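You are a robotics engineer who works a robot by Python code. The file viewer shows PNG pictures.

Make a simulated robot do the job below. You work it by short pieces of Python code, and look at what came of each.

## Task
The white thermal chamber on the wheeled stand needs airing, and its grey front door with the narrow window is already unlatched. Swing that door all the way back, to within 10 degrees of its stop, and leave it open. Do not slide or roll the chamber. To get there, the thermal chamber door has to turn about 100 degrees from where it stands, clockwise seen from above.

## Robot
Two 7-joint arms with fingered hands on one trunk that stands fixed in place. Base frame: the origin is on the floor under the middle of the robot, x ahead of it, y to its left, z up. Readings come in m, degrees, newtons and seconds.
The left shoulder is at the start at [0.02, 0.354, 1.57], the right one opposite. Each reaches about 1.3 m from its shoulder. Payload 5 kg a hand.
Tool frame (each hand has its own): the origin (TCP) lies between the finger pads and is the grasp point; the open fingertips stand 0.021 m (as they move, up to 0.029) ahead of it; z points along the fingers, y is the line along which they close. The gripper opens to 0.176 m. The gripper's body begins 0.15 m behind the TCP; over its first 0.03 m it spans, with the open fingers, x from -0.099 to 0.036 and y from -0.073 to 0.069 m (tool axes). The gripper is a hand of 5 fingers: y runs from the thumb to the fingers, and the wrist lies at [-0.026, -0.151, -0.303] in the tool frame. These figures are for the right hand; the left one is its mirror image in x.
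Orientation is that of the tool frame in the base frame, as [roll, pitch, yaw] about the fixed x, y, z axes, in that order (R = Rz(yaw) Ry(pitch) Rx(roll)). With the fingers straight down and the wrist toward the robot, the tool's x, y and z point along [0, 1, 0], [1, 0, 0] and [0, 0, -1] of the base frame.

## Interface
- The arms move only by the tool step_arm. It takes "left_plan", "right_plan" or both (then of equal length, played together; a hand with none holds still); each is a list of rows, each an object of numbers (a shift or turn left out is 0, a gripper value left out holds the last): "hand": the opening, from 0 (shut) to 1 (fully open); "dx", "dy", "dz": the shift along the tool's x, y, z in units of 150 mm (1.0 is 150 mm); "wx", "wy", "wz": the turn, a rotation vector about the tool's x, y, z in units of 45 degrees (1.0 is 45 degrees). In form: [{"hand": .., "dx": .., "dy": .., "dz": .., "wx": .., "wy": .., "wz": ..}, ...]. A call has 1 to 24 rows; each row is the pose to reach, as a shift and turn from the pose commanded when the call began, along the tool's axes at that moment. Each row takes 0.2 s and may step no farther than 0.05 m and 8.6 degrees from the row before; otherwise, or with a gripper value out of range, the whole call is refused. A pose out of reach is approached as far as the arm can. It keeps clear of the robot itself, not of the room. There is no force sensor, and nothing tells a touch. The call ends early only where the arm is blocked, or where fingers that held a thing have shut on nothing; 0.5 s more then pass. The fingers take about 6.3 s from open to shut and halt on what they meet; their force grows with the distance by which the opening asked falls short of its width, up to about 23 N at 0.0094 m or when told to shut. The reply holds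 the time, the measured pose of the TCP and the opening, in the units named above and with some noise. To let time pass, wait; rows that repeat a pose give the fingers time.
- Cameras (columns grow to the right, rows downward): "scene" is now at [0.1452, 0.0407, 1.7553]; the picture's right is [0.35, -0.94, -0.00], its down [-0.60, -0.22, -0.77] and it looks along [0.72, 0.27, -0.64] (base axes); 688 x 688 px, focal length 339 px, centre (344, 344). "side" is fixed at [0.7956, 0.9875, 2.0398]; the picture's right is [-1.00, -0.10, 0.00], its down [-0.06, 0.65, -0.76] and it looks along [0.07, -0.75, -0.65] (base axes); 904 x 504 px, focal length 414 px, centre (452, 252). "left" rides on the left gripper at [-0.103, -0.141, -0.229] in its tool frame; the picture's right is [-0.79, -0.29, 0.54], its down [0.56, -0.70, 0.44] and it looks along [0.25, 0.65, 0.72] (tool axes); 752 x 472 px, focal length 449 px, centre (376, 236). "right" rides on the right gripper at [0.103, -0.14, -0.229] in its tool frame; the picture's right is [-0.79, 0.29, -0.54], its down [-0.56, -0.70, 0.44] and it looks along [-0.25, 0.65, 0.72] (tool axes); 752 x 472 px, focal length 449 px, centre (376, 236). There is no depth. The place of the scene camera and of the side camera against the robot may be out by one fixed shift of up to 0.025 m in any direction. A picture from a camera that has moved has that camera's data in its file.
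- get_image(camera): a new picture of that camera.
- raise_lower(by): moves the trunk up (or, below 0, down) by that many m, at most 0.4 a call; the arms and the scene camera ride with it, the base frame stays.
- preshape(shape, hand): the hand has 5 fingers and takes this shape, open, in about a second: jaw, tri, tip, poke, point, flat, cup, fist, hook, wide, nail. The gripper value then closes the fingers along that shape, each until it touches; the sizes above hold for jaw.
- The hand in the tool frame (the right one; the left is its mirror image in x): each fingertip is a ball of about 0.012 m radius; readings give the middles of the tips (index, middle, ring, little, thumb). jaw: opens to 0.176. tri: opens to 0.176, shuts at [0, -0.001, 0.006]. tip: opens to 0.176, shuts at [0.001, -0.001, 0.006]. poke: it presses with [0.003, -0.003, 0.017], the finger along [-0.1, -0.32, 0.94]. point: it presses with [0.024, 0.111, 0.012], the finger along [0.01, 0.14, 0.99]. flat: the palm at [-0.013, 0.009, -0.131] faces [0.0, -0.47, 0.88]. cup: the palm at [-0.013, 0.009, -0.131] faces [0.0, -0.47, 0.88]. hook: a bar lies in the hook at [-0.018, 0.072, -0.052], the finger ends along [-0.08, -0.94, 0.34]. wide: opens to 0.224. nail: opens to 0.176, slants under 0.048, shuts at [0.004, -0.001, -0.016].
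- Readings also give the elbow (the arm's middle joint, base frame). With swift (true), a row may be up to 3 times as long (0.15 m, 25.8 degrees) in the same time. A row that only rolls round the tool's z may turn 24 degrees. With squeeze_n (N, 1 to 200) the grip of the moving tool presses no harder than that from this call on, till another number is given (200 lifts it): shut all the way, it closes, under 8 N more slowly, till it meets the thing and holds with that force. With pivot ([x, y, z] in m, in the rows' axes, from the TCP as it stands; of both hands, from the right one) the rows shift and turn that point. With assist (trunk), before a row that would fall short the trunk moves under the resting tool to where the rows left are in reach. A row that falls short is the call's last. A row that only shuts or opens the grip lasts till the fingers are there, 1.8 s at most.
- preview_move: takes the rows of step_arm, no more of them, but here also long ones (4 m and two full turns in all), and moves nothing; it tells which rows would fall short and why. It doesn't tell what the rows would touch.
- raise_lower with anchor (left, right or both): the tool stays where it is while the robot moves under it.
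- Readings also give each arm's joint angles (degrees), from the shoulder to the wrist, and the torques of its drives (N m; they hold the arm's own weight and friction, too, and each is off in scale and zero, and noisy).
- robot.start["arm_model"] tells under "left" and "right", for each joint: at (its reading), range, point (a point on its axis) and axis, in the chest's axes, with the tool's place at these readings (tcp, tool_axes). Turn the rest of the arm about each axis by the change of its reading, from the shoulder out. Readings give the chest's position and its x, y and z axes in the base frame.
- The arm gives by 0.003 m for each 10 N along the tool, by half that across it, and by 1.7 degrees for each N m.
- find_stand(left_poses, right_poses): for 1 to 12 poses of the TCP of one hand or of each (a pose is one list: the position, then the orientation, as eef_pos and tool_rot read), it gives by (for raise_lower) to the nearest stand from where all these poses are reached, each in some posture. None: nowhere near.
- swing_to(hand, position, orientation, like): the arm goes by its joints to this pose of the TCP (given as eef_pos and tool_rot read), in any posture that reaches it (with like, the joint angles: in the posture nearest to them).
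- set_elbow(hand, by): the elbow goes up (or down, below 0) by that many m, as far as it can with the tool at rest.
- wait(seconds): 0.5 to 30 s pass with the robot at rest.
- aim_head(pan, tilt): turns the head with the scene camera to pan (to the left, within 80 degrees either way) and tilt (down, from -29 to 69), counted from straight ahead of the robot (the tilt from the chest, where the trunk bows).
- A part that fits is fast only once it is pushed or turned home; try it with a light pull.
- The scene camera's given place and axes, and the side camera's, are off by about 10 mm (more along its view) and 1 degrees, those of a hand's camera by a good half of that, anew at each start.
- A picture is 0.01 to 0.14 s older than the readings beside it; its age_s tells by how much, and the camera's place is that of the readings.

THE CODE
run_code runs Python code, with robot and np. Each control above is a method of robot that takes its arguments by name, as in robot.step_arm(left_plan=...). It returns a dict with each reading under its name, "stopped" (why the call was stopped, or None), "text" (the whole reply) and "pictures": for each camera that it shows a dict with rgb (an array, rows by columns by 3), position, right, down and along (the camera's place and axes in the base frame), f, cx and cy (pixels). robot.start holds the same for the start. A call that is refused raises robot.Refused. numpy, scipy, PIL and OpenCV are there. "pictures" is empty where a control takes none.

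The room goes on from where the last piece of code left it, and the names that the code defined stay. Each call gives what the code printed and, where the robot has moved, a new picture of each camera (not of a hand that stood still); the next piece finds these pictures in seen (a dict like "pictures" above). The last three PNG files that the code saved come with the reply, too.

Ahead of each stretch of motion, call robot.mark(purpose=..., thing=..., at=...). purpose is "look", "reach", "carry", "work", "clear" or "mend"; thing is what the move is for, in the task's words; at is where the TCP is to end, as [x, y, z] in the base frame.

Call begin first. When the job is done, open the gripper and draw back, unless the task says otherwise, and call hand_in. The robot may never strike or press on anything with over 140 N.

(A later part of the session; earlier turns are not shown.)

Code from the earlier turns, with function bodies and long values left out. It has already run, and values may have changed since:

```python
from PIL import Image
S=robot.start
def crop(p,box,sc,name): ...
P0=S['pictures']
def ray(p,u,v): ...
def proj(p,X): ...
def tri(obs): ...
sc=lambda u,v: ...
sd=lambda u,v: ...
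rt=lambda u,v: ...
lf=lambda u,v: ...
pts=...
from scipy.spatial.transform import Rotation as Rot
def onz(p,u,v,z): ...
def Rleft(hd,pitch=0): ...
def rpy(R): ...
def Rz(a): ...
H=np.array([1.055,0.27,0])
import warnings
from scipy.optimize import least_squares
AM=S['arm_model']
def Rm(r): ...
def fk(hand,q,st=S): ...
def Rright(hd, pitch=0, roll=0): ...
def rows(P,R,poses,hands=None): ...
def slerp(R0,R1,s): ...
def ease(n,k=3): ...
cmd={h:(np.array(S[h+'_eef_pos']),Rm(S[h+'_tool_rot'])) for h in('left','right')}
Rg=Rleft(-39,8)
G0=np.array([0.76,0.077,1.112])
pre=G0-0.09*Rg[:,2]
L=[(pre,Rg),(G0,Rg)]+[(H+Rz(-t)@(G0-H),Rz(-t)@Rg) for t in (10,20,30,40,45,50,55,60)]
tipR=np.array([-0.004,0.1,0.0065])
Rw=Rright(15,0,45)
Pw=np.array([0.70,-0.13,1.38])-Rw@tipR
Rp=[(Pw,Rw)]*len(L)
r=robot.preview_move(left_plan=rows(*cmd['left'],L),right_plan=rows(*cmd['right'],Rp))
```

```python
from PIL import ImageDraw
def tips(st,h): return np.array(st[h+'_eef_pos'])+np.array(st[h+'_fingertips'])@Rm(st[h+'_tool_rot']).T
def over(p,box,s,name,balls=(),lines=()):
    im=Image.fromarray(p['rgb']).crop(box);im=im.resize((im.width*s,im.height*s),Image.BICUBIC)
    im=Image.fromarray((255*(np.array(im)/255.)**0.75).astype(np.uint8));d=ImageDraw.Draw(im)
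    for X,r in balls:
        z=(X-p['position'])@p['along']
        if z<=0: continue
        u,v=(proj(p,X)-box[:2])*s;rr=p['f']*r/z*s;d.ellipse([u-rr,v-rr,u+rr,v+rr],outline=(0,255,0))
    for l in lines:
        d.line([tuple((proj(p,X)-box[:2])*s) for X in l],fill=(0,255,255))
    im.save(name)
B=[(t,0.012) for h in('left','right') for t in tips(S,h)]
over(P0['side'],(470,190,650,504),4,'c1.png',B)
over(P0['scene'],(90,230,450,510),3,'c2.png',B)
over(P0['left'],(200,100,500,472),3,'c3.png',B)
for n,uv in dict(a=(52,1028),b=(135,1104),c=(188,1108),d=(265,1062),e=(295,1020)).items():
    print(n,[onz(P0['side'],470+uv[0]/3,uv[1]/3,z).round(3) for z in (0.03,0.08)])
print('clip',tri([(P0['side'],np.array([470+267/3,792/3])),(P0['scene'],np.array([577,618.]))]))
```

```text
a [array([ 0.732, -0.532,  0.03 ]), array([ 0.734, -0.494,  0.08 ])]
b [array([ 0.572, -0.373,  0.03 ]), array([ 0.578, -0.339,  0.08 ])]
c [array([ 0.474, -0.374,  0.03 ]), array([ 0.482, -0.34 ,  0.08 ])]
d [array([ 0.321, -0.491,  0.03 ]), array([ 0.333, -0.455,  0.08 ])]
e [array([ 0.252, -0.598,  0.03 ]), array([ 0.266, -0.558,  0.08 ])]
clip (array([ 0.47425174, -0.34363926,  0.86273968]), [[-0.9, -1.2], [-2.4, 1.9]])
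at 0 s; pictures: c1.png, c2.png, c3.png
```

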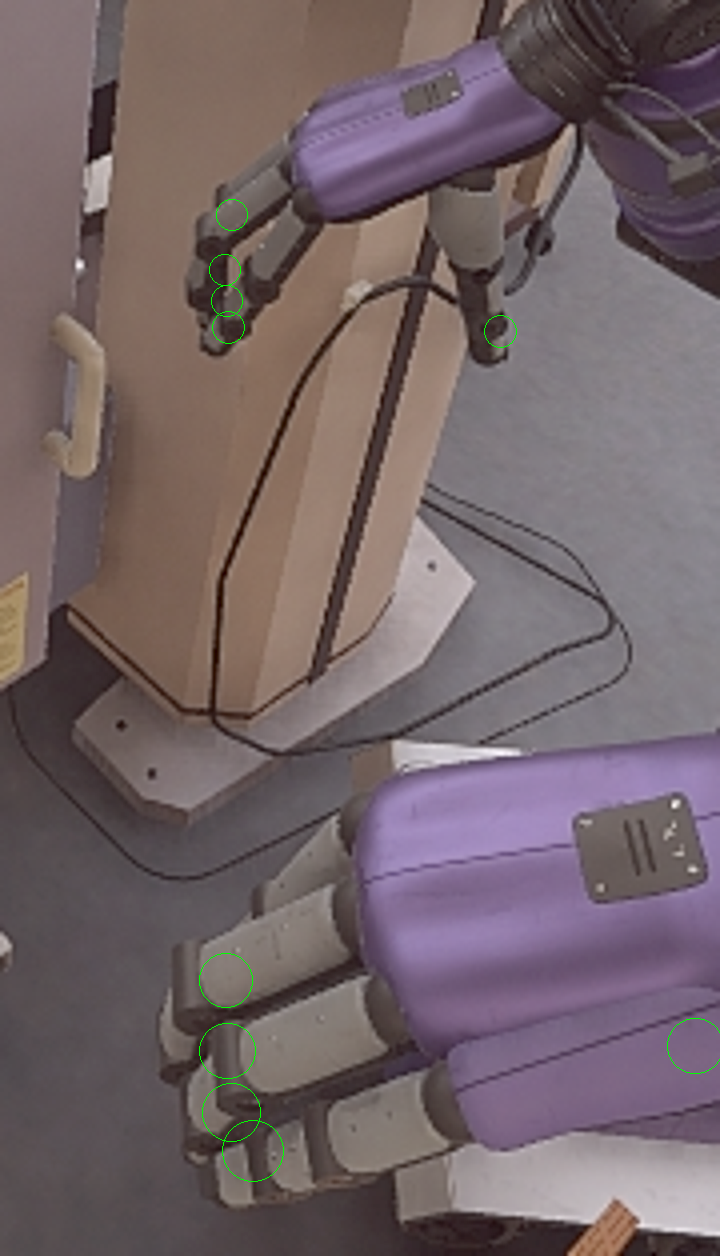

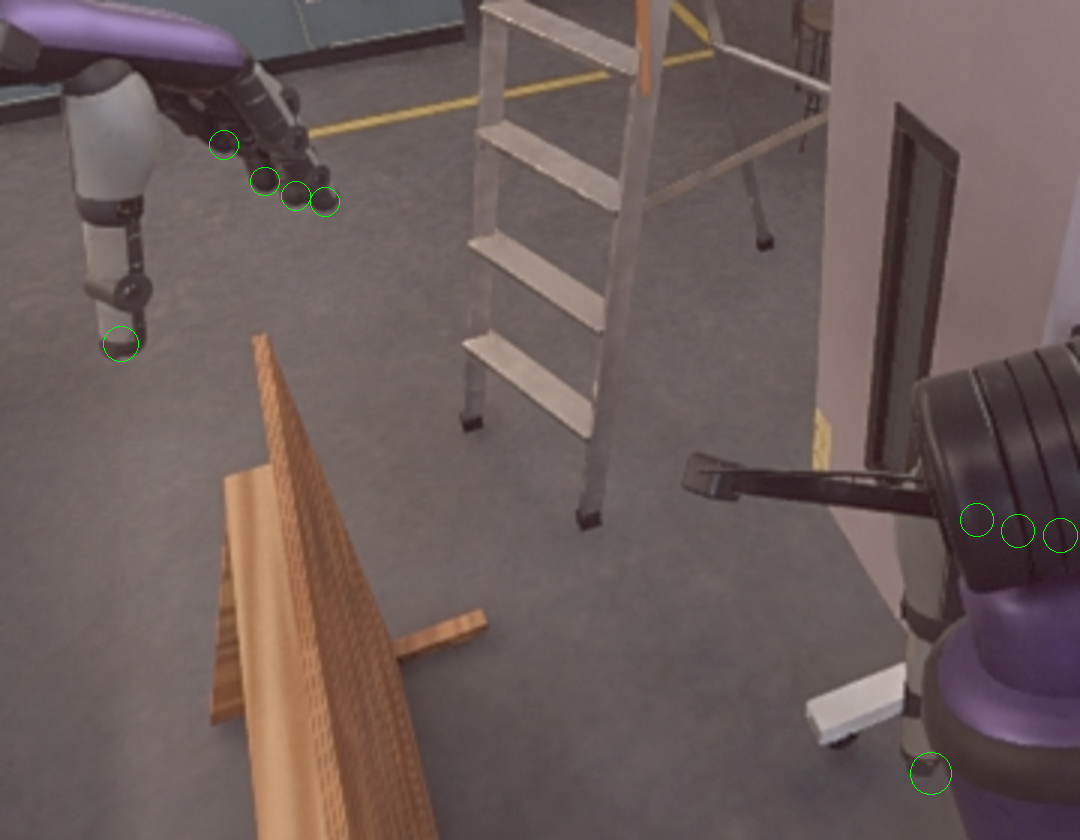

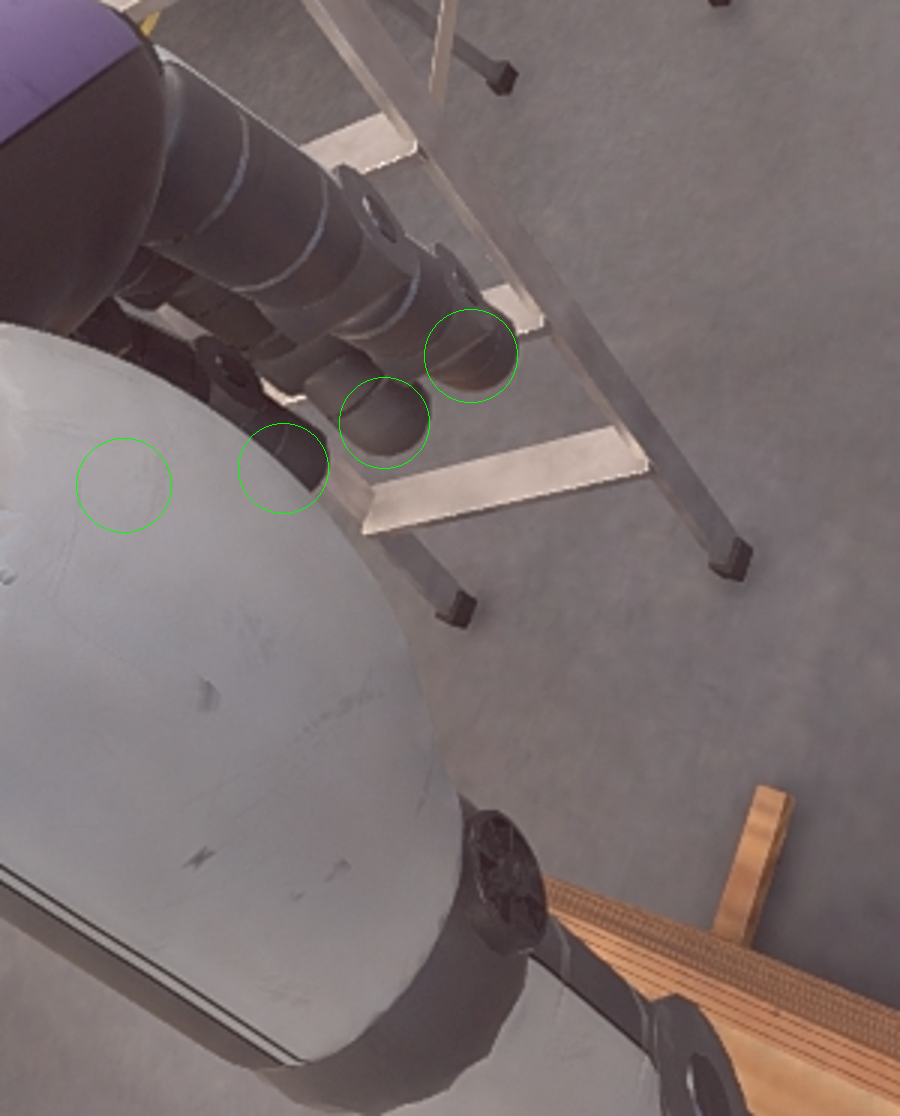

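```python
def bez(Ps,s):
    Ps=[np.array(p,float) for p in Ps]
    while len(Ps)>1: Ps=[a+(b-a)*s for a,b in zip(Ps[:-1],Ps[1:])]
    return Ps[0]
def bezl(Ps,s):
    t=np.linspace(0,1,200);X=np.array([bez(Ps,u) for u in t]);l=np.r_[0,np.cumsum(np.linalg.norm(np.diff(X,axis=0),axis=1))]
    return bez(Ps,np.interp(s*l[-1],l,t))
SP=np.array([[0.011,0.1,0.0,.025],[-0.05,0.1,0,.03],[0,-0.1,0,.02],[0,-0.08,-0.06,.025],[0,-0.05,-0.12,.04],[-0.03,0.06,-0.11,.07],[-0.03,-0.02,-0.17,.065],[-0.026,-0.09,-0.23,.05],[-0.026,-0.151,-0.303,.07],[0.103,-0.14,-0.229,.03]])
def sph(h,p,R):
    s=SP.copy()
    if h=='left':s[:,0]*=-1
    return p+s[:,:3]@R.T,s[:,3]
def clr(l,r):
    a,ra=sph('left',*l);b,rb=sph('right',*r)
    return (np.linalg.norm(a[:,None]-b[None],axis=2)-ra[:,None]-rb[None]).min()
def steps(c,L):
    A=[c]+L
    return max(np.linalg.norm(a[0]-b[0]) for a,b in zip(A[:-1],A[1:])),max(np.degrees(Rot.from_matrix(a[1].T@b[1]).magnitude()) for a,b in zip(A[:-1],A[1:]))
Rg=Rleft(-41,6);G0=np.array([0.762,0.079,1.11]);pre=G0-0.085*Rg[:,2]
n=18
pl,Rl=cmd['left'];pr,Rr=cmd['right']
L1=[(bezl([pl,pre-0.16*Rg[:,2],pre],s),slerp(Rl,Rg,s)) for s in ease(n)]
Rw=Rright(15,8,45);Pw=np.array([0.69,-0.11,1.37])-Rw@tipR
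R1=[(pr+(Pw-pr)*s,slerp(Rr,Rw,s)) for s in list(ease(13))+[1]*(n-13)]
print(steps(cmd['left'],L1),steps(cmd['right'],R1))
print([round(clr(a,b),3) for a,b in zip(L1,R1)],clr((G0,Rg),R1[-1]))
print('right ymin',min((sph('right',*b)[0][:,1]-SP[:,3]).min() for b in R1))
print('left wrist',[sph('left',*a)[0][8].round(2).tolist() for a in L1[::3]])
print(robot.preview_move(left_plan=rows(pl,Rl,L1),right_plan=rows(pr,Rr,R1))['text'])
def u(a): return np.array([np.cos(np.radians(a)),np.sin(np.radians(a)),0])
Rp=[(Pw,Rw)]
for t in (50,60,70,80,90,100,105,110):
    c=H+0.31*u(223.3-t)-0.037*u(133.3-t)+[0,0,1.38];Rk=Rright(42,6,0);Rp.append((c-Rk@tipR,Rk))
print(robot.preview_move(right_plan=rows(pr,Rr,Rp),left_plan=rows(pl,Rl,[(np.array([0.5,0.62,1.15]),Rleft(-50,10))]*len(Rp)))['text'])
```

```text
(np.float64(0.03781024399967438), np.float64(6.334638228807417)) (np.float64(0.019929835260794882), np.float64(5.772060228080651))
[np.float64(0.344), np.float64(0.344), np.float64(0.346), np.float64(0.348), np.float64(0.352), np.float64(0.355), np.float64(0.358), np.float64(0.354), np.float64(0.326), np.float64(0.301), np.float64(0.275), np.float64(0.25), np.float64(0.226), np.float64(0.204), np.float64(0.188), np.float64(0.182), np.float64(0.181), np.float64(0.18)] 0.11393817420039508
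right ymin -0.2954425481731437
left wrist [[0.44, 0.66, 1.61], [0.41, 0.63, 1.55], [0.37, 0.56, 1.45], [0.34, 0.47, 1.35], [0.33, 0.36, 1.24], [0.35, 0.25, 1.15]]
right hand would fall short: row 10, 11, 12, 13, 14, 15, 16, 17, 18 (row 10: joint 4 at its end (1 is at the shoulder); short by 0.021 m and 6.0 degrees; the last pose is in reach with the trunk moved by 0.05 m; with assist the robot looks for a place from which the rows are in reach)
left fingertips at the last pose, as now bent (base frame): [[0.767, 0.207, 1.13], [0.765, 0.208, 1.1], [0.758, 0.216, 1.072], [0.73, 0.236, 1.048], [0.633, 0.057, 1.119]]
right fingertips at the last pose, as now bent (base frame): [[0.687, -0.1, 1.383], [0.69, -0.12, 1.361], [0.689, -0.145, 1.345], [0.671, -0.183, 1.342], [0.523, -0.037, 1.283]]
right hand would fall short: row 1 (row 1: joint 4 at its end (1 is at the shoulder); short by 0.051 m and 14.0 degrees; another posture of the arm reaches the last pose; with assist the robot looks for a place from which the rows are in reach)
left fingertips at the last pose, as now bent (base frame): [[0.579, 0.68, 1.161], [0.576, 0.683, 1.131], [0.569, 0.693, 1.104], [0.544, 0.719, 1.083], [0.422, 0.553, 1.15]]
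right fingertips at the last pose, as now bent (base frame): [[0.898, 0.54, 1.397], [0.896, 0.539, 1.367], [0.894, 0.53, 1.338], [0.884, 0.497, 1.314], [0.7, 0.571, 1.399]]
at 0 s; pictures: scene, side
```

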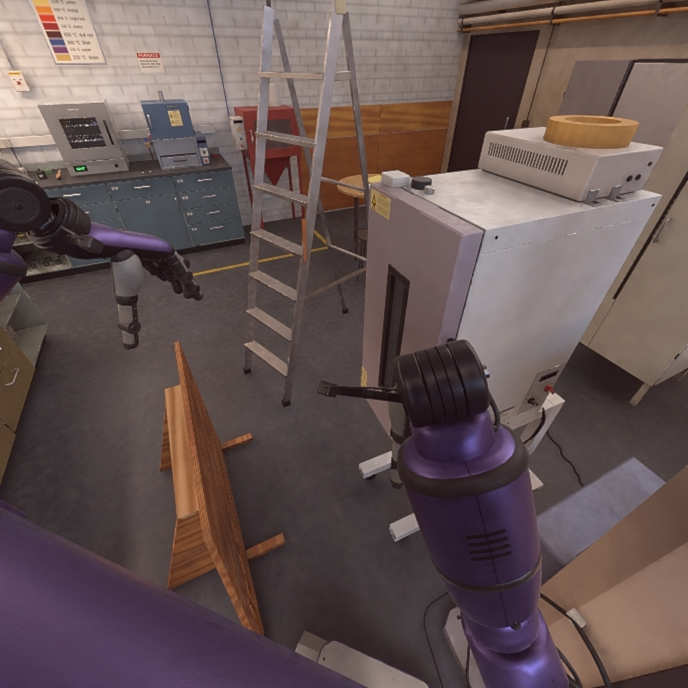

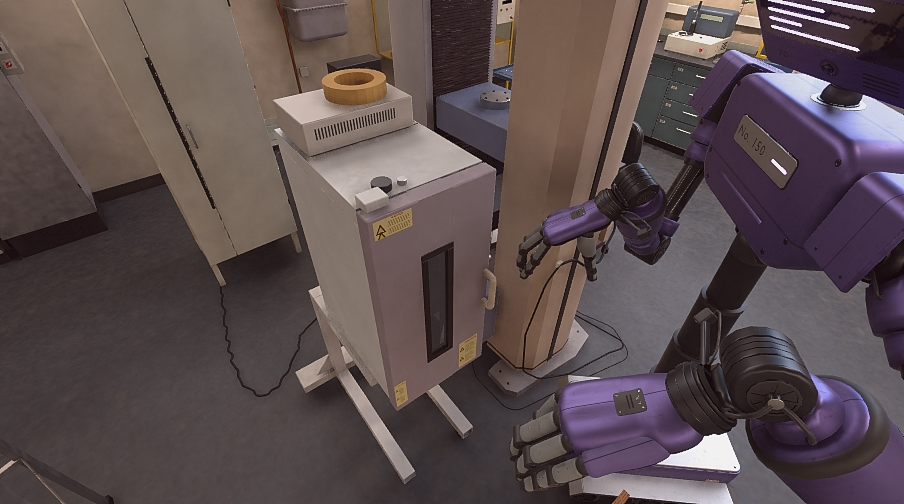

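```python
Rw=Rright(3,15,55);Pw=np.array([0.74,-0.075,1.37])-Rw@tipR
R1=[(pr+(Pw-pr)*s,slerp(Rr,Rw,s)) for s in list(ease(13))+[1]*(n-13)]
print(steps(cmd['left'],L1),steps(cmd['right'],R1))
print(min(clr(a,b) for a,b in zip(L1,R1)),clr((G0,Rg),R1[-1]))
print(sph('right',Pw,Rw)[0].round(3),Pw)
print(robot.preview_move(left_plan=rows(pl,Rl,L1+[(G0,Rg)]),right_plan=rows(pr,Rr,R1+R1[-1:]))['text'])
Rp[0]=(Pw,Rw)
print(robot.preview_move(right_plan=rows(pr,Rr,Rp),left_plan=rows(pl,Rl,[(np.array([0.5,0.62,1.15]),Rleft(-50,10))]*len(Rp)))['text'])
L=L1[2::3]+[(G0,Rg)]+[(H+Rz(-t)@(G0-H),Rz(-t)@Rg) for t in range(5,65,5)]
print(robot.preview_move(left_plan=rows(pl,Rl,L),right_plan=rows(pr,Rr,[(Pw,Rw)]*len(L)))['text'])
```

```text
(np.float64(0.03781024399967438), np.float64(6.334638228807417)) (np.float64(0.01964427137474731), np.float64(4.9044359524026175))
0.14232278092854564 0.0890189413344211
[[ 0.738 -0.065  1.383]
 [ 0.731 -0.116  1.349]
 [ 0.578  0.007  1.285]
 [ 0.558 -0.024  1.336]
 [ 0.546 -0.06   1.392]
 [ 0.635 -0.126  1.418]
 [ 0.536 -0.116  1.423]
 [ 0.445 -0.108  1.435]
 [ 0.353 -0.111  1.458]
 [ 0.42   0.02   1.483]] [ 0.65749857 -0.03345327  1.33098528]
every row is in reach
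left fingertips at the last pose, as now bent (base frame): [[0.831, 0.151, 1.121], [0.829, 0.153, 1.091], [0.822, 0.16, 1.063], [0.794, 0.181, 1.039], [0.696, 0.002, 1.11]]
right fingertips at the last pose, as now bent (base frame): [[0.74, -0.063, 1.38], [0.737, -0.087, 1.363], [0.731, -0.114, 1.352], [0.706, -0.148, 1.358], [0.579, 0.009, 1.283]]
every row is in reach
left fingertips at the last pose, as now bent (base frame): [[0.579, 0.68, 1.161], [0.576, 0.683, 1.131], [0.569, 0.693, 1.104], [0.544, 0.719, 1.083], [0.422, 0.553, 1.15]]
right fingertips at the last pose, as now bent (base frame): [[0.898, 0.54, 1.397], [0.896, 0.539, 1.367], [0.894, 0.53, 1.338], [0.884, 0.497, 1.314], [0.7, 0.571, 1.399]]
every row is in reach
left fingertips at the last pose, as now bent (base frame): [[0.837, 0.404, 1.121], [0.838, 0.406, 1.091], [0.841, 0.416, 1.063], [0.844, 0.45, 1.04], [0.641, 0.445, 1.11]]
right fingertips at the last pose, as now bent (base frame): [[0.74, -0.063, 1.38], [0.737, -0.087, 1.363], [0.731, -0.114, 1.352], [0.706, -0.148, 1.358], [0.579, 0.009, 1.283]]
at 0 s; pictures: scene, side
```

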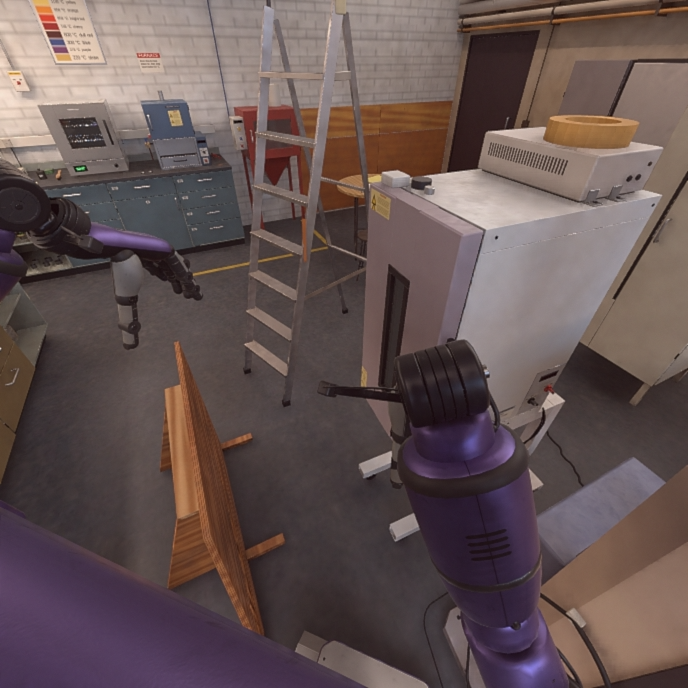

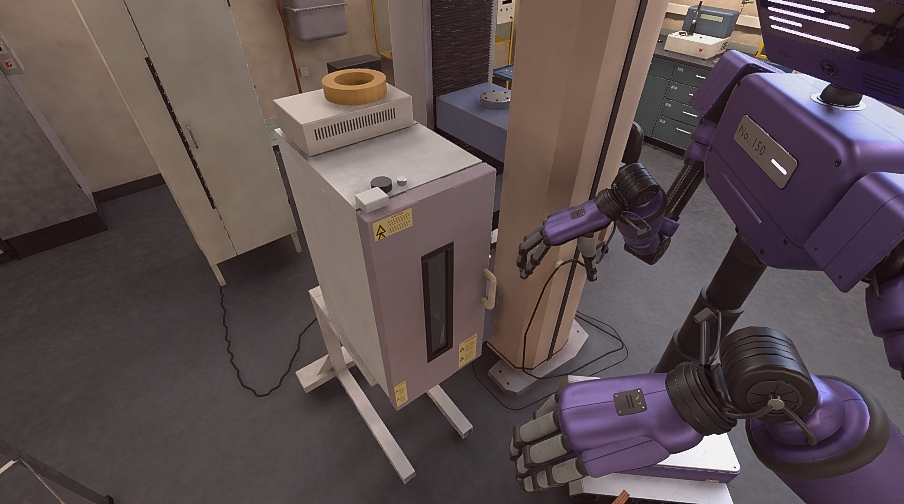

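```python
R1=[(bezl([pr,(pr+Pw)/2+[-0.025,-0.02,0],Pw],s),slerp(Rr,Rw,s)) for s in list(ease(13))+[1]*(n-13)]
LOG=[]
def go(L=None,Rr_=None,hl=None,hr=None,**kw):
    a={}
    if L: a['left_plan']=rows(*cmd['left'],L,hl)
    if Rr_: a['right_plan']=rows(*cmd['right'],Rr_,hr)
    r=robot.step_arm(**a,**kw)
    for h,X in(('left',L),('right',Rr_)):
        if X:
            cmd[h]=X[-1] if not r['stopped'] else (np.array(r[h+'_eef_pos']),Rm(r[h+'_tool_rot']))
            print(h,'err',(np.array(r[h+'_eef_pos'])-X[-1][0]).round(4),Rot.from_matrix(Rm(r[h+'_tool_rot'])@X[-1][1].T).as_rotvec(degrees=True).round(2))
    LOG.append(r);print(r['stopped']);print(r['text']);return r
robot.mark(purpose='reach',thing='handle of the thermal chamber door',at=G0.round(3).tolist())
r1=go(L1,R1,hl=[0.42]*n)
```

```text
left err [-0.003   0.0013  0.    ] [-0.02  0.02  0.1 ]
right err [-0.0026  0.001   0.0012] [0.08 0.19 0.01]
None
time: 4.8
left_eef_pos: [0.6952, 0.1358, 1.1189]
left_tool_rot: [-179.7, 84.0, 139.4]
left_gripper_width: 0.0742
left_shape: jaw
left_fingertips: [[-0.0105, 0.049, 0.007], [0.0192, 0.0494, 0.0075], [0.0476, 0.0499, -0.0003], [0.0734, 0.054, -0.0222], [-0.0005, -0.0511, 0.005]]
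left_joint angles: [-18.8, -7.6, -11.3, 116.6, -23.9, -13.5, 99.3]
left_joint torques: [20.61, -11.11, -6.24, 38.23, -1.28, 7.67, -0.81]
left_elbow: [-0.1047, 0.2818, 1.0921]
right_eef_pos: [0.6549, -0.0325, 1.3322]
right_tool_rot: [146.9, -33.7, 82.6]
right_gripper_width: 0.1755
right_shape: jaw
right_fingertips: [[0.0108, 0.1002, 0.0065], [-0.0189, 0.1001, 0.0066], [-0.0476, 0.1011, 0.0004], [-0.075, 0.0987, -0.0326], [-0.0005, -0.1017, 0.0039]]
right_joint angles: [23.9, 10.2, -49.1, 138.8, -27.8, -92.2, 73.2]
right_joint torques: [46.88, -15.8, 15.58, 16.81, -5.63, 5.7, -0.23]
right_elbow: [0.2449, -0.4141, 1.1264]
left joints allow a turn about the tool's z of: [280.0, -40.0]
right joints allow a turn about the tool's z of: [50.0, -120.0]
trunk travel left (down, up): [-0.728, 0.073]
chest position: [0.0213, 0.0001, 1.5698]
chest axes: [[0.9999, 0.0, -0.0148], [0.0, 1.0, -0.0001], [0.0148, 0.0001, 0.9999]]
head pan, tilt: [20.2, 38.9]
at 5 s; pictures: scene, right, left, side
```

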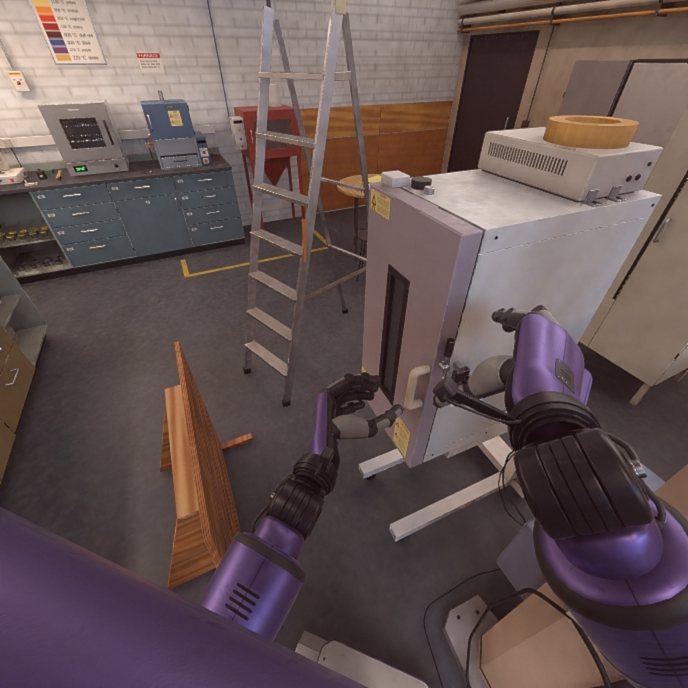

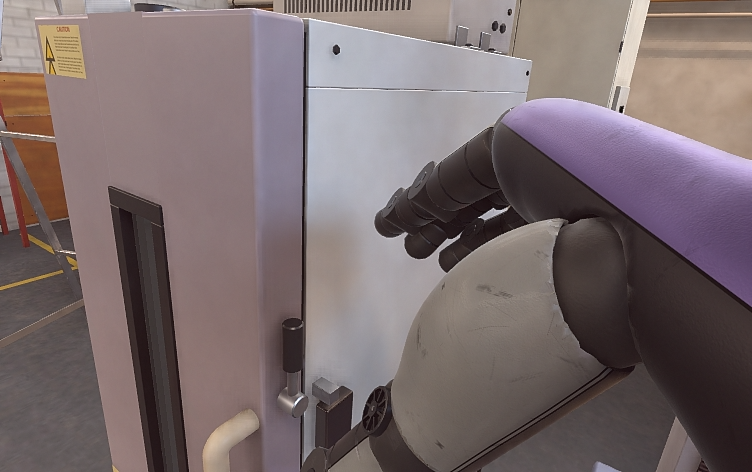

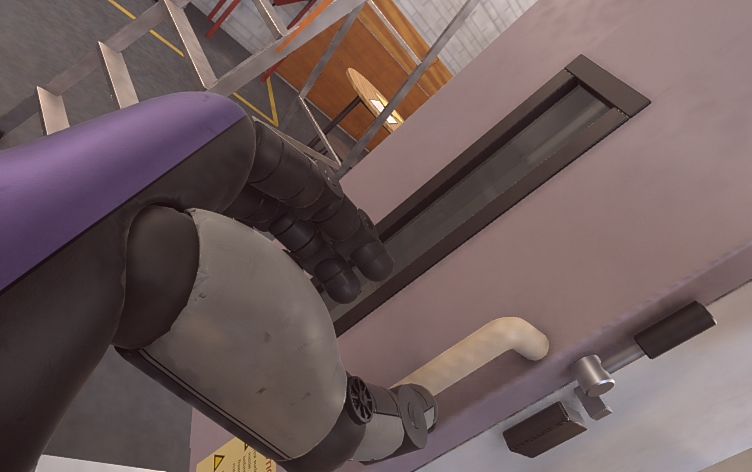

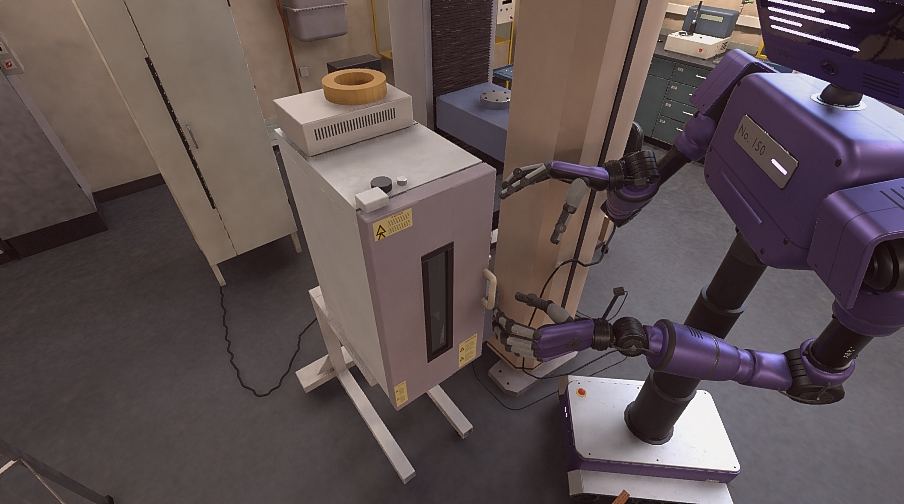

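```python
P1=dict(seen)
bar=[[np.array([0.762,0.079,z]) for z in (1.03,1.155)]]
B=[(t,0.012) for h in('left','right') for t in tips(r1,h)]
over(P1['left'],(330,200,730,472),3,'c1.png',B,bar)
over(P1['scene'],(340,320,470,480),8,'c2.png',B,bar)
over(P1['side'],(460,150,660,370),6,'c3.png',B+[(np.array(r1['right_elbow']),0.05)],bar)
```

```text
at 5 s; pictures: c1.png, c2.png, c3.png
```

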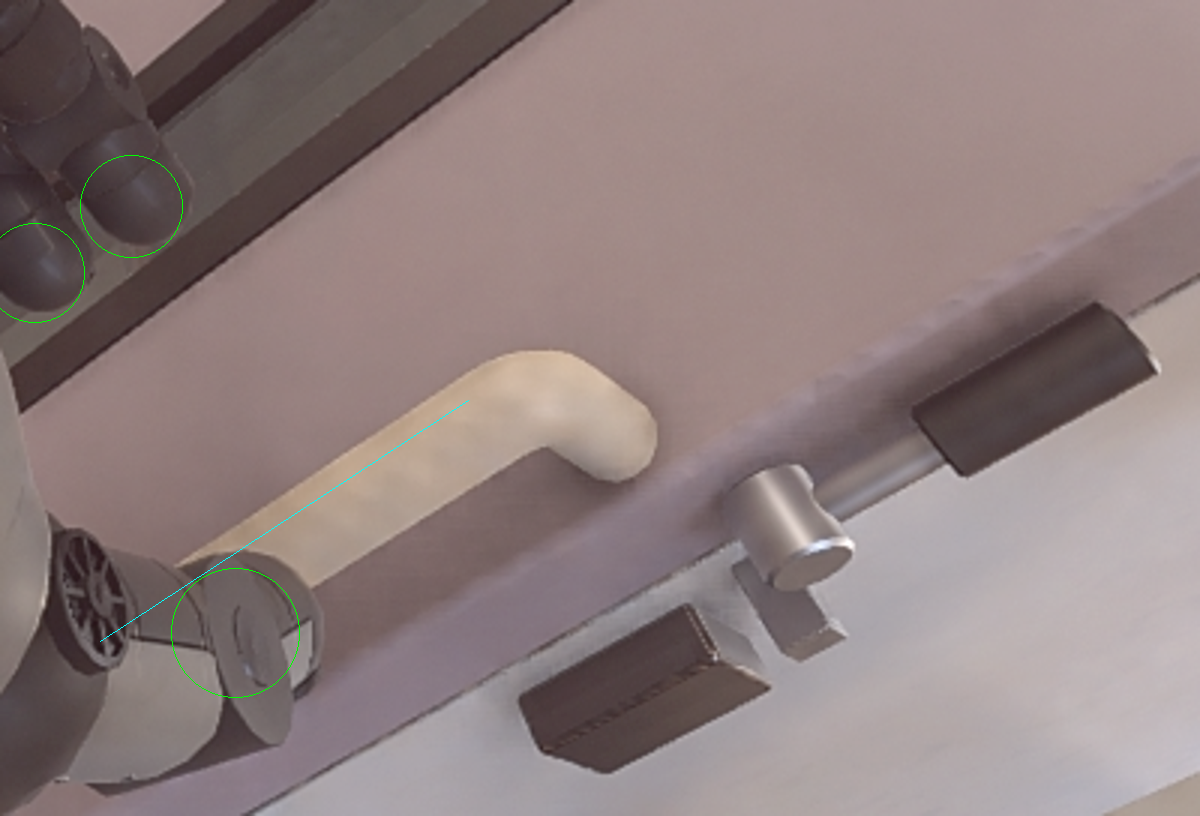

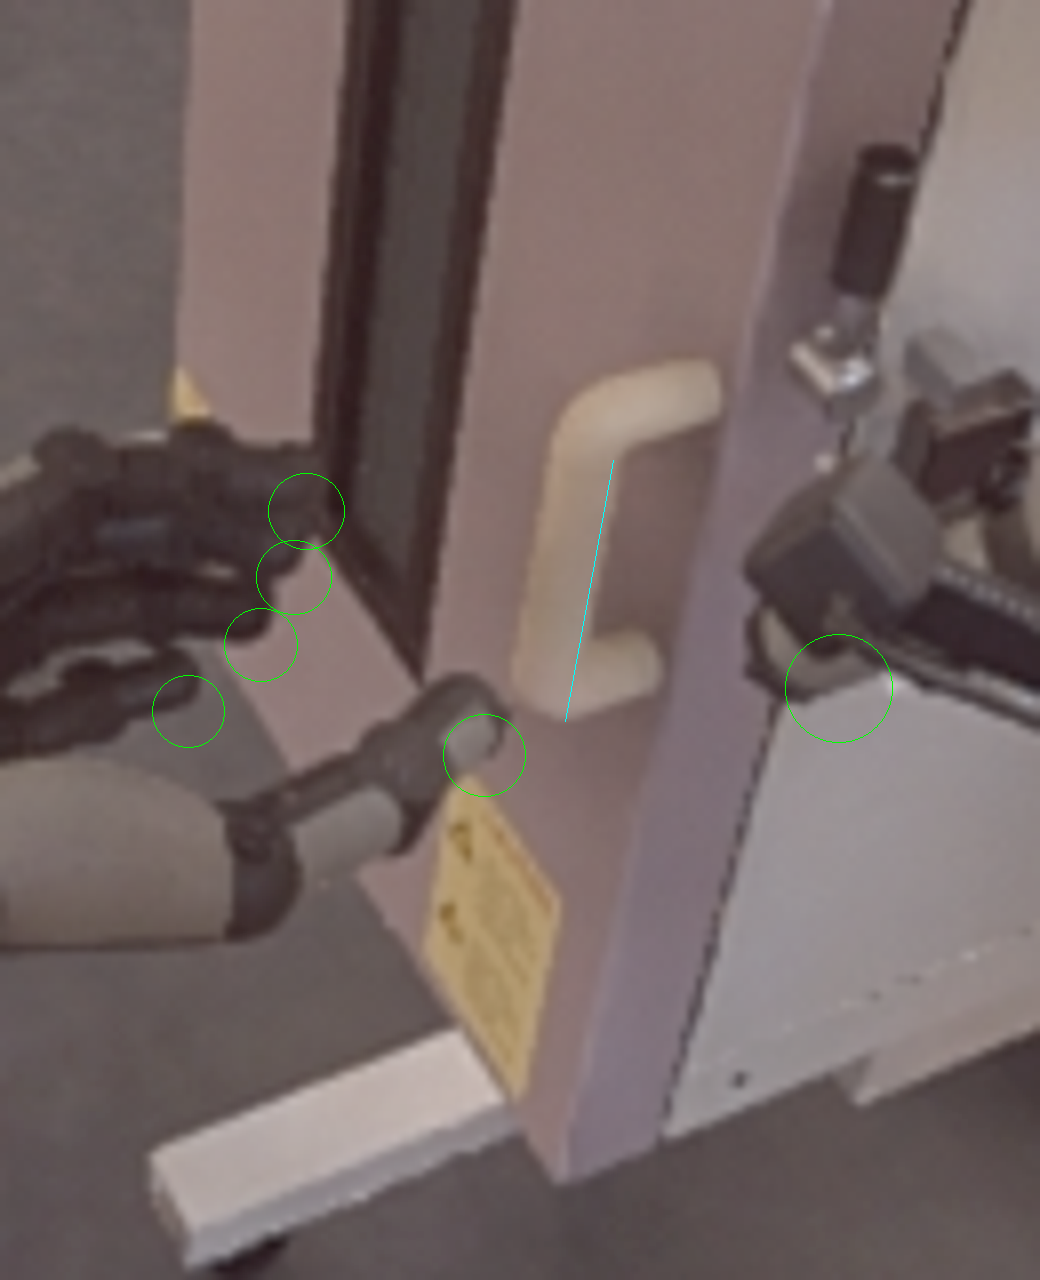

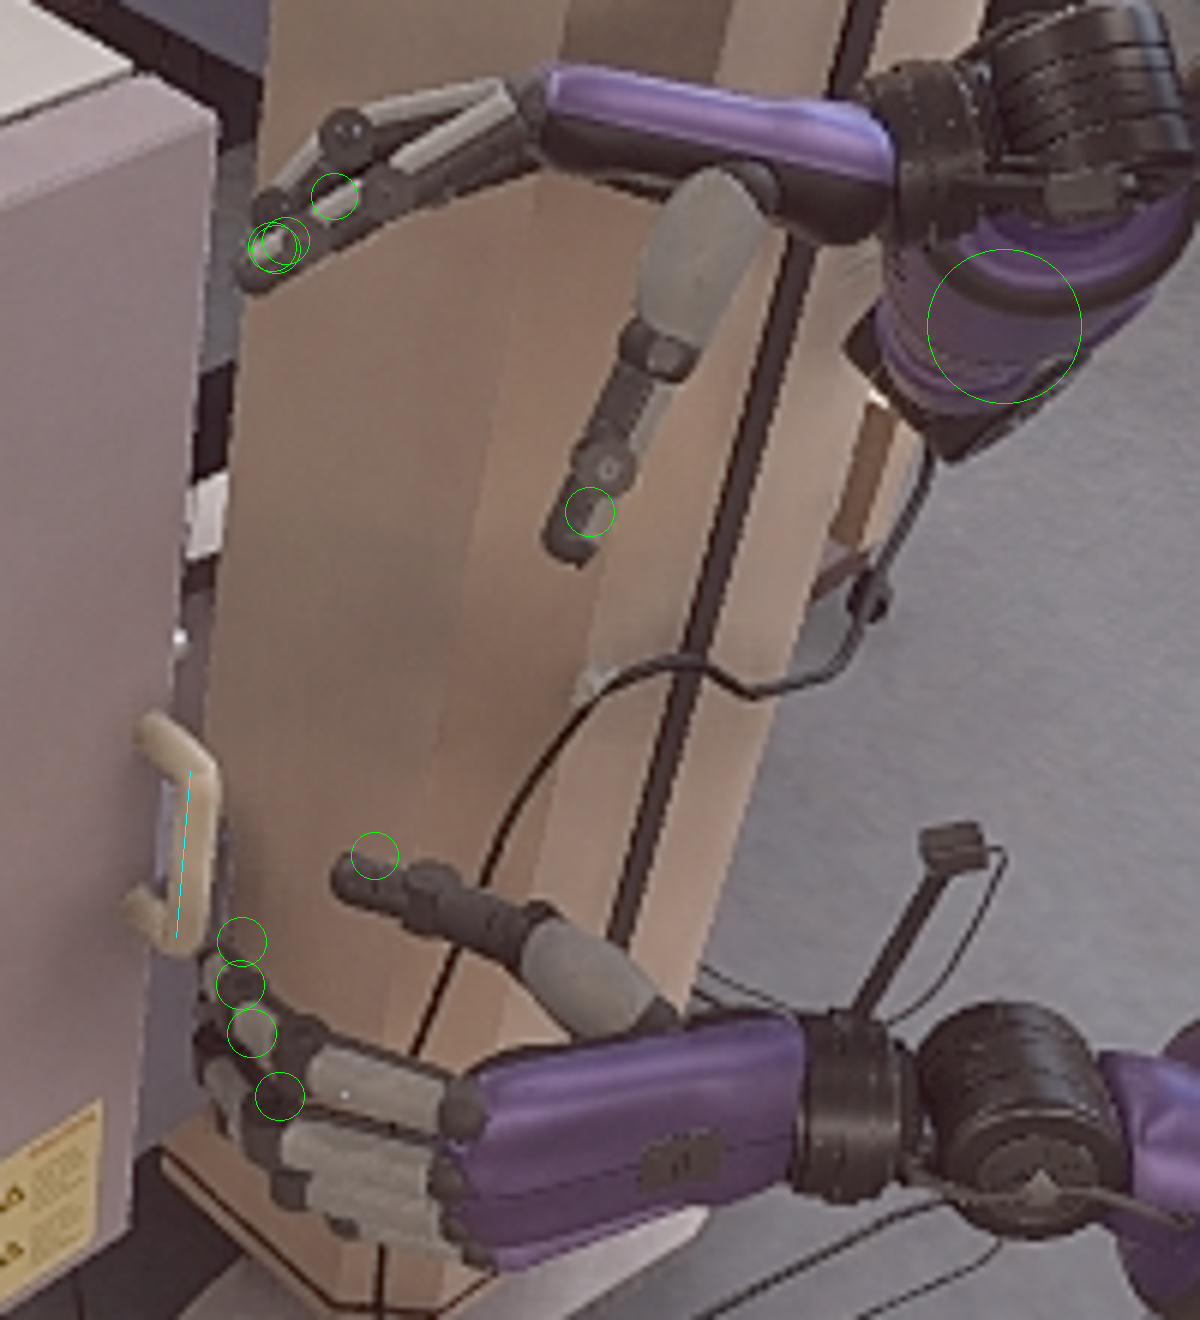

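```python
def cp(box,s): return lambda u,v: np.array([box[0]+u/s,box[1]+v/s])
PP=[P0,P1]
known=[]
a=cp((470,190),4);T0r=tips(S,'right');T0l=tips(S,'left');T1r=tips(r1,'right');T1l=tips(r1,'left')
known+=[(0,'side',a(488,347),T0r[4]),(0,'side',a(216,340),T0r[0])]
a=cp((90,230),3);known+=[(0,'scene',a(121,345),T0l[4]),(0,'scene',a(324,200),T0l[0]),(0,'scene',a(295,194),T0l[1]),(0,'scene',a(264,179),T0l[2]),(0,'scene',a(922,760),T0r[4])]
a=cp((200,100),3);known+=[(0,'left',a(473,349),T0l[0]),(0,'left',a(387,414),T0l[1])]
a=cp((200,60),4);known+=[(0,'right',a(757,652),T0r[0]),(0,'right',a(875,740),T0r[1])]
sd1=a=cp((460,150),6);known+=[(1,'side',a(570,537),T1r[4]),(1,'side',a(256,272),T1r[0]),(1,'side',a(355,879),T1l[4]),(1,'side',a(221,965),T1l[0])]
sc1=a=cp((340,320),8);known+=[(1,'scene',a(290,478),T1l[0]),(1,'scene',a(276,543),T1l[1]),(1,'scene',a(242,608),T1l[2]),(1,'scene',a(170,678),T1l[3]),(1,'scene',a(467,718),T1l[4])]
lf1=a=cp((330,200),3);known+=[(1,'left',a(135,197),T1l[0]),(1,'left',a(39,265),T1l[1])]
O={k:[(0,c,uv) for c,uv in o] for k,o in pts.items() if k[0]!='h'}
A=np.array
O['sT_TL']+=[(1,'right',A([37,26]))];O['sT_TR']+=[(1,'right',A([79,25]))];O['sT_BR']+=[(1,'right',A([86,79]))];O['sT_BL']+=[(1,'right',A([45,74]))]
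O['wTL']+=[(1,'right',A([108,186])),(1,'left',A([581,54]))];O['wTR']+=[(1,'right',A([161,205])),(1,'left',A([651,102]))]
O['bodyTR']+=[(1,'right',A([306,19]))]
O['screw']=[(1,'right',A([337,49])),(0,'scene',A([496.5,237.5]))]
O['screwB']=[(0,*rt(472,969)),(1,'scene',sc1(740,1079))]
O['lever']=[(1,'right',A([293,323])),(1,'scene',sc1(886,165)),(1,'left',lf1(1130,337))]
O['sR_TR']+=[(1,'scene',sc1(562,905))];O['sR_BR']+=[(1,'scene',sc1(520,1100))];O['sR_BL']+=[(1,'scene',sc1(422,952))];O['botR']+=[(1,'scene',sc1(563,1185))]
O['hTop']=[(1,'right',A([248,421])),(1,'left',lf1(617,440)),(1,'scene',sc1(700,390)),(1,'side',sd1(148,730))]
rt0=cp((200,60),4)
edges=[(1,'left',lf1(*x)) for x in[(180,565),(470,375),(315,587),(530,455)]]+[(1,'scene',sc1(*x)) for x in[(553,440),(513,660),(618,465),(590,635)]]+[(1,'side',sd1(*x)) for x in[(183,790),(170,915),(222,790),(207,925)]]+[(0,'right',rt0(*x)) for x in[(525,587),(750,355),(640,590),(800,432)]]
cams=['scene','side','left','right'];names=list(O)
def corr(p,c,x):
    i=cams.index(c);d=x[6*i:6*i+6];M=np.column_stack([p['right'],p['down'],p['along']]);M2=M@Rot.from_rotvec(d[3:]).as_matrix()
    q=dict(p);q.update(position=p['position']+M@d[:3],right=M2[:,0],down=M2[:,1],along=M2[:,2]);return q
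def res(x):
    C={(k,c):corr(PP[k][c],c,x) for k in(0,1) for c in cams};r=[]
    for i,c in enumerate(cams):
        s=(0.018,0.017) if i<2 else (0.006,0.01)
        r+=list(x[6*i:6*i+3]/s[0])+list(x[6*i+3:6*i+6]/s[1])
    for k,c,uv,X in known: r+=list((proj(C[k,c],X)-uv)/(0.8 if c in cams[:2] else 1.5))
    for j,nm in enumerate(names):
        for k,c,uv in O[nm]: r+=list((proj(C[k,c],x[27+3*j:30+3*j])-uv)/(0.6 if c in cams[:2] else 1.3))
    for k,c,uv in edges:
        o,d=ray(C[k,c],*uv);nn=np.array([-d[1],d[0]]);nn/=np.linalg.norm(nn);r.append((abs((x[24:26]-o[:2])@nn)-x[26])/0.0015)
    return np.array(r)
x0=np.r_[np.zeros(24),0.758,0.08,0.011,np.concatenate([tri([(PP[k][c],uv) for k,c,uv in O[nm]])[0] for nm in names])]
e_=edges;edges=[];x1=least_squares(res,x0,loss='soft_l1').x;edges=e_
x1[24:27]=[0.755,0.078,0.011]
sol=least_squares(res,x1,loss='soft_l1');X=sol.x
print(np.sqrt(np.mean(sol.fun**2)),sol.fun[-16:].round(1))
for i,c in enumerate(cams):print(c,X[6*i:6*i+3].round(4),np.degrees(X[6*i+3:6*i+6]).round(2))
print('bar',X[24:27].round(4))
W={nm:X[27+3*j:30+3*j] for j,nm in enumerate(names)}
F=np.array([W[k][:2] for k in names if k[:2] in('sR','sL','sT')]);c0=F.mean(0);v=np.linalg.svd(F-c0)[2][0];v*=-np.sign(v[0]);a0=np.degrees(np.arctan2(v[1],v[0]))%360;print('door dir',a0)
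ed=u(a0);en=u(a0-90);org=np.r_[c0,0];org=org+ed*((W['topL']-org)@ed)
for k in names:print(k,W[k].round(3),round((W[k]-org)@ed,3),round((W[k]-org)@en,3))
b=np.r_[X[24:26],0];print('bar in door',(b-org)@ed,(b-org)@en,org)
```

```text
0.4964408390373354 [ 0.4  0.2 -0.1  0.2  0.1  0.8 -0.4  0.5 -0.8 -0.1 -0.3 -0.7  0.  -0.6
  0.5  0. ]
scene [-0.0002  0.0009 -0.0146] [-0.36  0.39  0.41]
side [ 0.0088 -0.0085  0.002 ] [ 0.15  0.06 -0.09]
left [-0.0035  0.0002  0.0043] [-0.34  0.41  0.01]
right [ 0.0054 -0.002   0.009 ] [0.06 0.   0.11]
bar [0.7466 0.0768 0.0106]
door dir 222.87432899126227
topR [0.766 0.037 1.517] 0.366 -0.002
topL [1.034 0.288 1.515] -0.0 -0.0
bodyTR [ 8.020e-01 -1.000e-03  1.519e+00] 0.366 -0.055
wTL [0.94  0.202 1.352] 0.126 0.001
wTR [0.865 0.132 1.353] 0.229 0.0
wBL [0.94  0.202 0.89 ] 0.127 0.001
wBR [0.865 0.131 0.893] 0.23 0.0
botL [1.036 0.289 0.728] -0.003 -0.001
botR [0.765 0.036 0.727] 0.368 -0.002
sR_TL [0.845 0.111 0.881] 0.258 -0.002
sR_TR [0.787 0.058 0.882] 0.337 -0.001
sR_BR [0.787 0.06  0.742] 0.336 0.0
sR_BL [0.844 0.114 0.745] 0.257 0.002
sL_TL [1.036 0.288 0.871] -0.002 -0.001
sL_TR [1.004 0.26  0.871] 0.04 -0.0
sL_BR [1.003 0.261 0.754] 0.04 0.0
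sL_BL [1.035 0.289 0.753] -0.001 -0.0
sT_TL [1.026 0.283 1.509] 0.009 0.001
sT_TR [0.953 0.214 1.51 ] 0.109 0.0
sT_BR [0.954 0.214 1.46 ] 0.109 0.0
sT_BL [1.026 0.282 1.459] 0.009 0.001
knob [1.032 0.158 1.539] 0.089 -0.094
knob2 [0.989 0.133 1.534] 0.138 -0.083
blkFR [1.001 0.225 1.543] 0.067 -0.024
blkFL [1.042 0.262 1.544] 0.012 -0.025
blkBR [1.035 0.188 1.543] 0.067 -0.074
blkBL [1.075 0.226 1.544] 0.011 -0.074
screw [ 0.821 -0.026  1.501] 0.369 -0.086
screwB [ 0.82  -0.025  0.756] 0.369 -0.084
lever [0.771 0.01  1.276] 0.382 -0.025
hTop [0.773 0.048 1.172] 0.353 0.001
bar in door 0.3537592296527453 0.040452384706404124 [1.0333271  0.28785227 0.        ]
at 5 s; pictures: none, as the robot has not moved
```

```python
for h in('left','right'): cmd[h]=(np.array(r1[h+'_eef_pos']),cmd[h][1])
BAR=np.array([X[24],X[25],1.124])
G0=BAR+0.002*Rg[:,2]
p=cmd['left'][0]
L2=[(bezl([p,G0-0.04*Rg[:,2],G0],s),Rg) for s in ease(6,2)]+[(G0,Rg)]
robot.mark(purpose='reach',thing='handle of the thermal chamber door',at=G0.round(3).tolist())
r2=go(L2,hl=[0.40,0.38,0.36,0.33,0.30,0.27,0.0])
```

```text
left err [ 0.0012  0.0008 -0.0019] [ 0.26 -0.1   0.19]
None
time: 8.2
left_eef_pos: [0.7493, 0.0763, 1.1219]
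left_tool_rot: [177.5, 83.9, 136.7]
left_gripper_width: 0.0153
left_shape: jaw
left_fingertips: [[-0.0101, 0.0189, 0.0064], [0.0187, 0.0208, 0.0075], [0.0482, 0.0203, 0.0009], [0.0751, 0.0178, -0.0222], [0.0006, -0.0215, 0.0057]]
left_joint angles: [-11.0, -8.0, -17.2, 109.8, -44.4, -18.1, 119.0]
left_joint torques: [27.43, -16.75, -6.44, 38.58, -1.9, 6.93, -0.6]
left_elbow: [-0.0391, 0.2747, 1.0768]
right_eef_pos: [0.6559, -0.0329, 1.3329]
right_tool_rot: [146.9, -33.7, 82.6]
right_gripper_width: 0.1755
right_shape: jaw
right_fingertips: [[0.0108, 0.1002, 0.0065], [-0.0189, 0.1001, 0.0066], [-0.0476, 0.1011, 0.0004], [-0.075, 0.0987, -0.0326], [-0.0005, -0.1017, 0.0039]]
right_joint angles: [23.9, 10.2, -49.1, 138.8, -27.7, -92.2, 73.1]
right_joint torques: [45.79, -15.02, 16.98, 17.95, -5.31, 5.99, -0.29]
right_elbow: [0.2449, -0.4141, 1.1264]
left joints allow a turn about the tool's z of: [10.0, -60.0]
trunk travel left (down, up): [-0.728, 0.073]
chest position: [0.0217, -0.0, 1.5703]
chest axes: [[0.9999, 0.0, -0.0152], [0.0, 1.0, 0.0], [0.0152, 0.0, 0.9999]]
head pan, tilt: [20.2, 38.9]
at 8 s; pictures: scene, left, side
```

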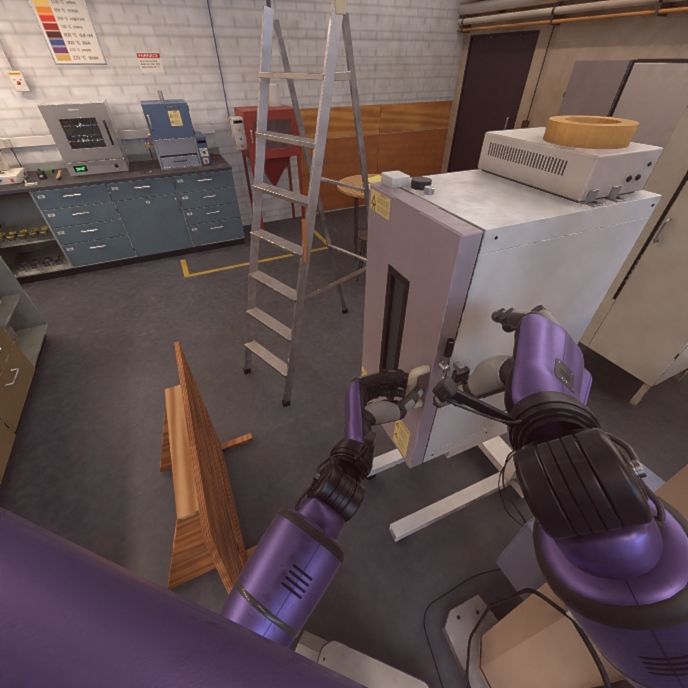

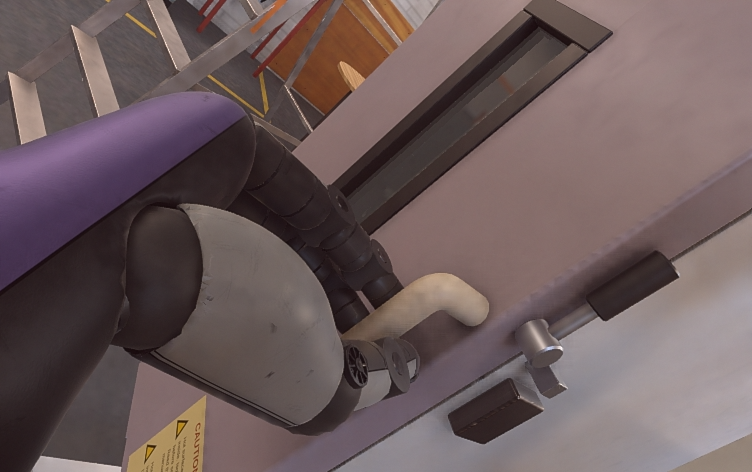

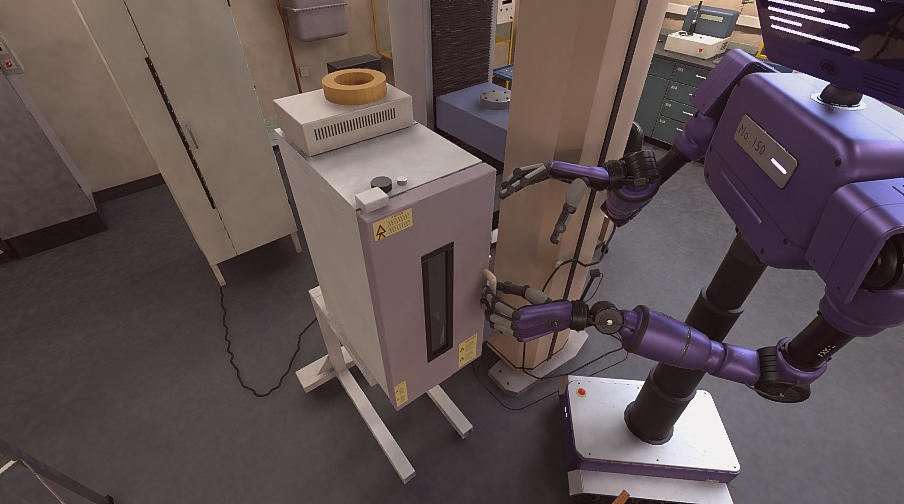

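```python
P2=dict(seen)
H=org+0.008*ed-0.025*en;print(H)
def arc(t,H): return (H+Rz(-t)@(G0-H),Rz(-t)@Rg)
pv=robot.preview_move(left_plan=rows(*cmd['left'],[arc(t,H) for t in np.arange(2.5,56,2.5)]));print(pv['text'])
if 'every row is in reach' in pv['text']:
    robot.mark(purpose='work',thing='thermal chamber door',at=arc(50,H)[0].round(3).tolist())
    r3=go([arc(14*s,H) for s in ease(10)])
```

```text
[1.04447413 0.26408794 0.        ]
every row is in reach
left fingertips at the last pose, as now bent (base frame): [[0.738, 0.389, 1.134], [0.741, 0.392, 1.105], [0.742, 0.401, 1.077], [0.741, 0.427, 1.052], [0.699, 0.396, 1.124]]
left err [-0.0026  0.0001 -0.0009] [ 0.16  0.11 -0.2 ]
None
time: 10.6
left_eef_pos: [0.7086, 0.1529, 1.1229]
left_tool_rot: [-180.0, 83.8, 124.8]
left_gripper_width: 0.0153
left_shape: jaw
left_fingertips: [[-0.0099, 0.0171, 0.0073], [0.0191, 0.0192, 0.0059], [0.0481, 0.0187, 0.0003], [0.0751, 0.0178, -0.0222], [-0.0007, -0.023, 0.0057]]
left_joint angles: [-8.3, 21.6, -21.8, 115.4, -22.7, -16.5, 125.1]
left_joint torques: [33.82, 5.8, 17.99, 37.47, -2.41, 4.81, -0.4]
left_elbow: [-0.0143, 0.5229, 1.1021]
right_eef_pos: [0.6547, -0.0327, 1.3321]
right_tool_rot: [146.9, -33.7, 82.6]
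right_gripper_width: 0.1755
right_shape: jaw
right_fingertips: [[0.0108, 0.1002, 0.0065], [-0.0189, 0.1001, 0.0066], [-0.0476, 0.1011, 0.0004], [-0.075, 0.0987, -0.0326], [-0.0005, -0.1017, 0.0039]]
right_joint angles: [24.0, 10.2, -49.0, 138.8, -27.7, -92.3, 73.1]
right_joint torques: [45.73, -15.24, 16.34, 17.16, -5.53, 5.88, -0.33]
right_elbow: [0.246, -0.4142, 1.1271]
left joints allow a turn about the tool's z of: [310.0, -140.0]
trunk travel left (down, up): [-0.728, 0.073]
chest position: [0.021, -0.0001, 1.5696]
chest axes: [[0.9999, 0.0, -0.0147], [0.0, 1.0, 0.0001], [0.0147, -0.0001, 0.9999]]
head pan, tilt: [20.2, 38.9]
at 11 s; pictures: scene, left, side
```

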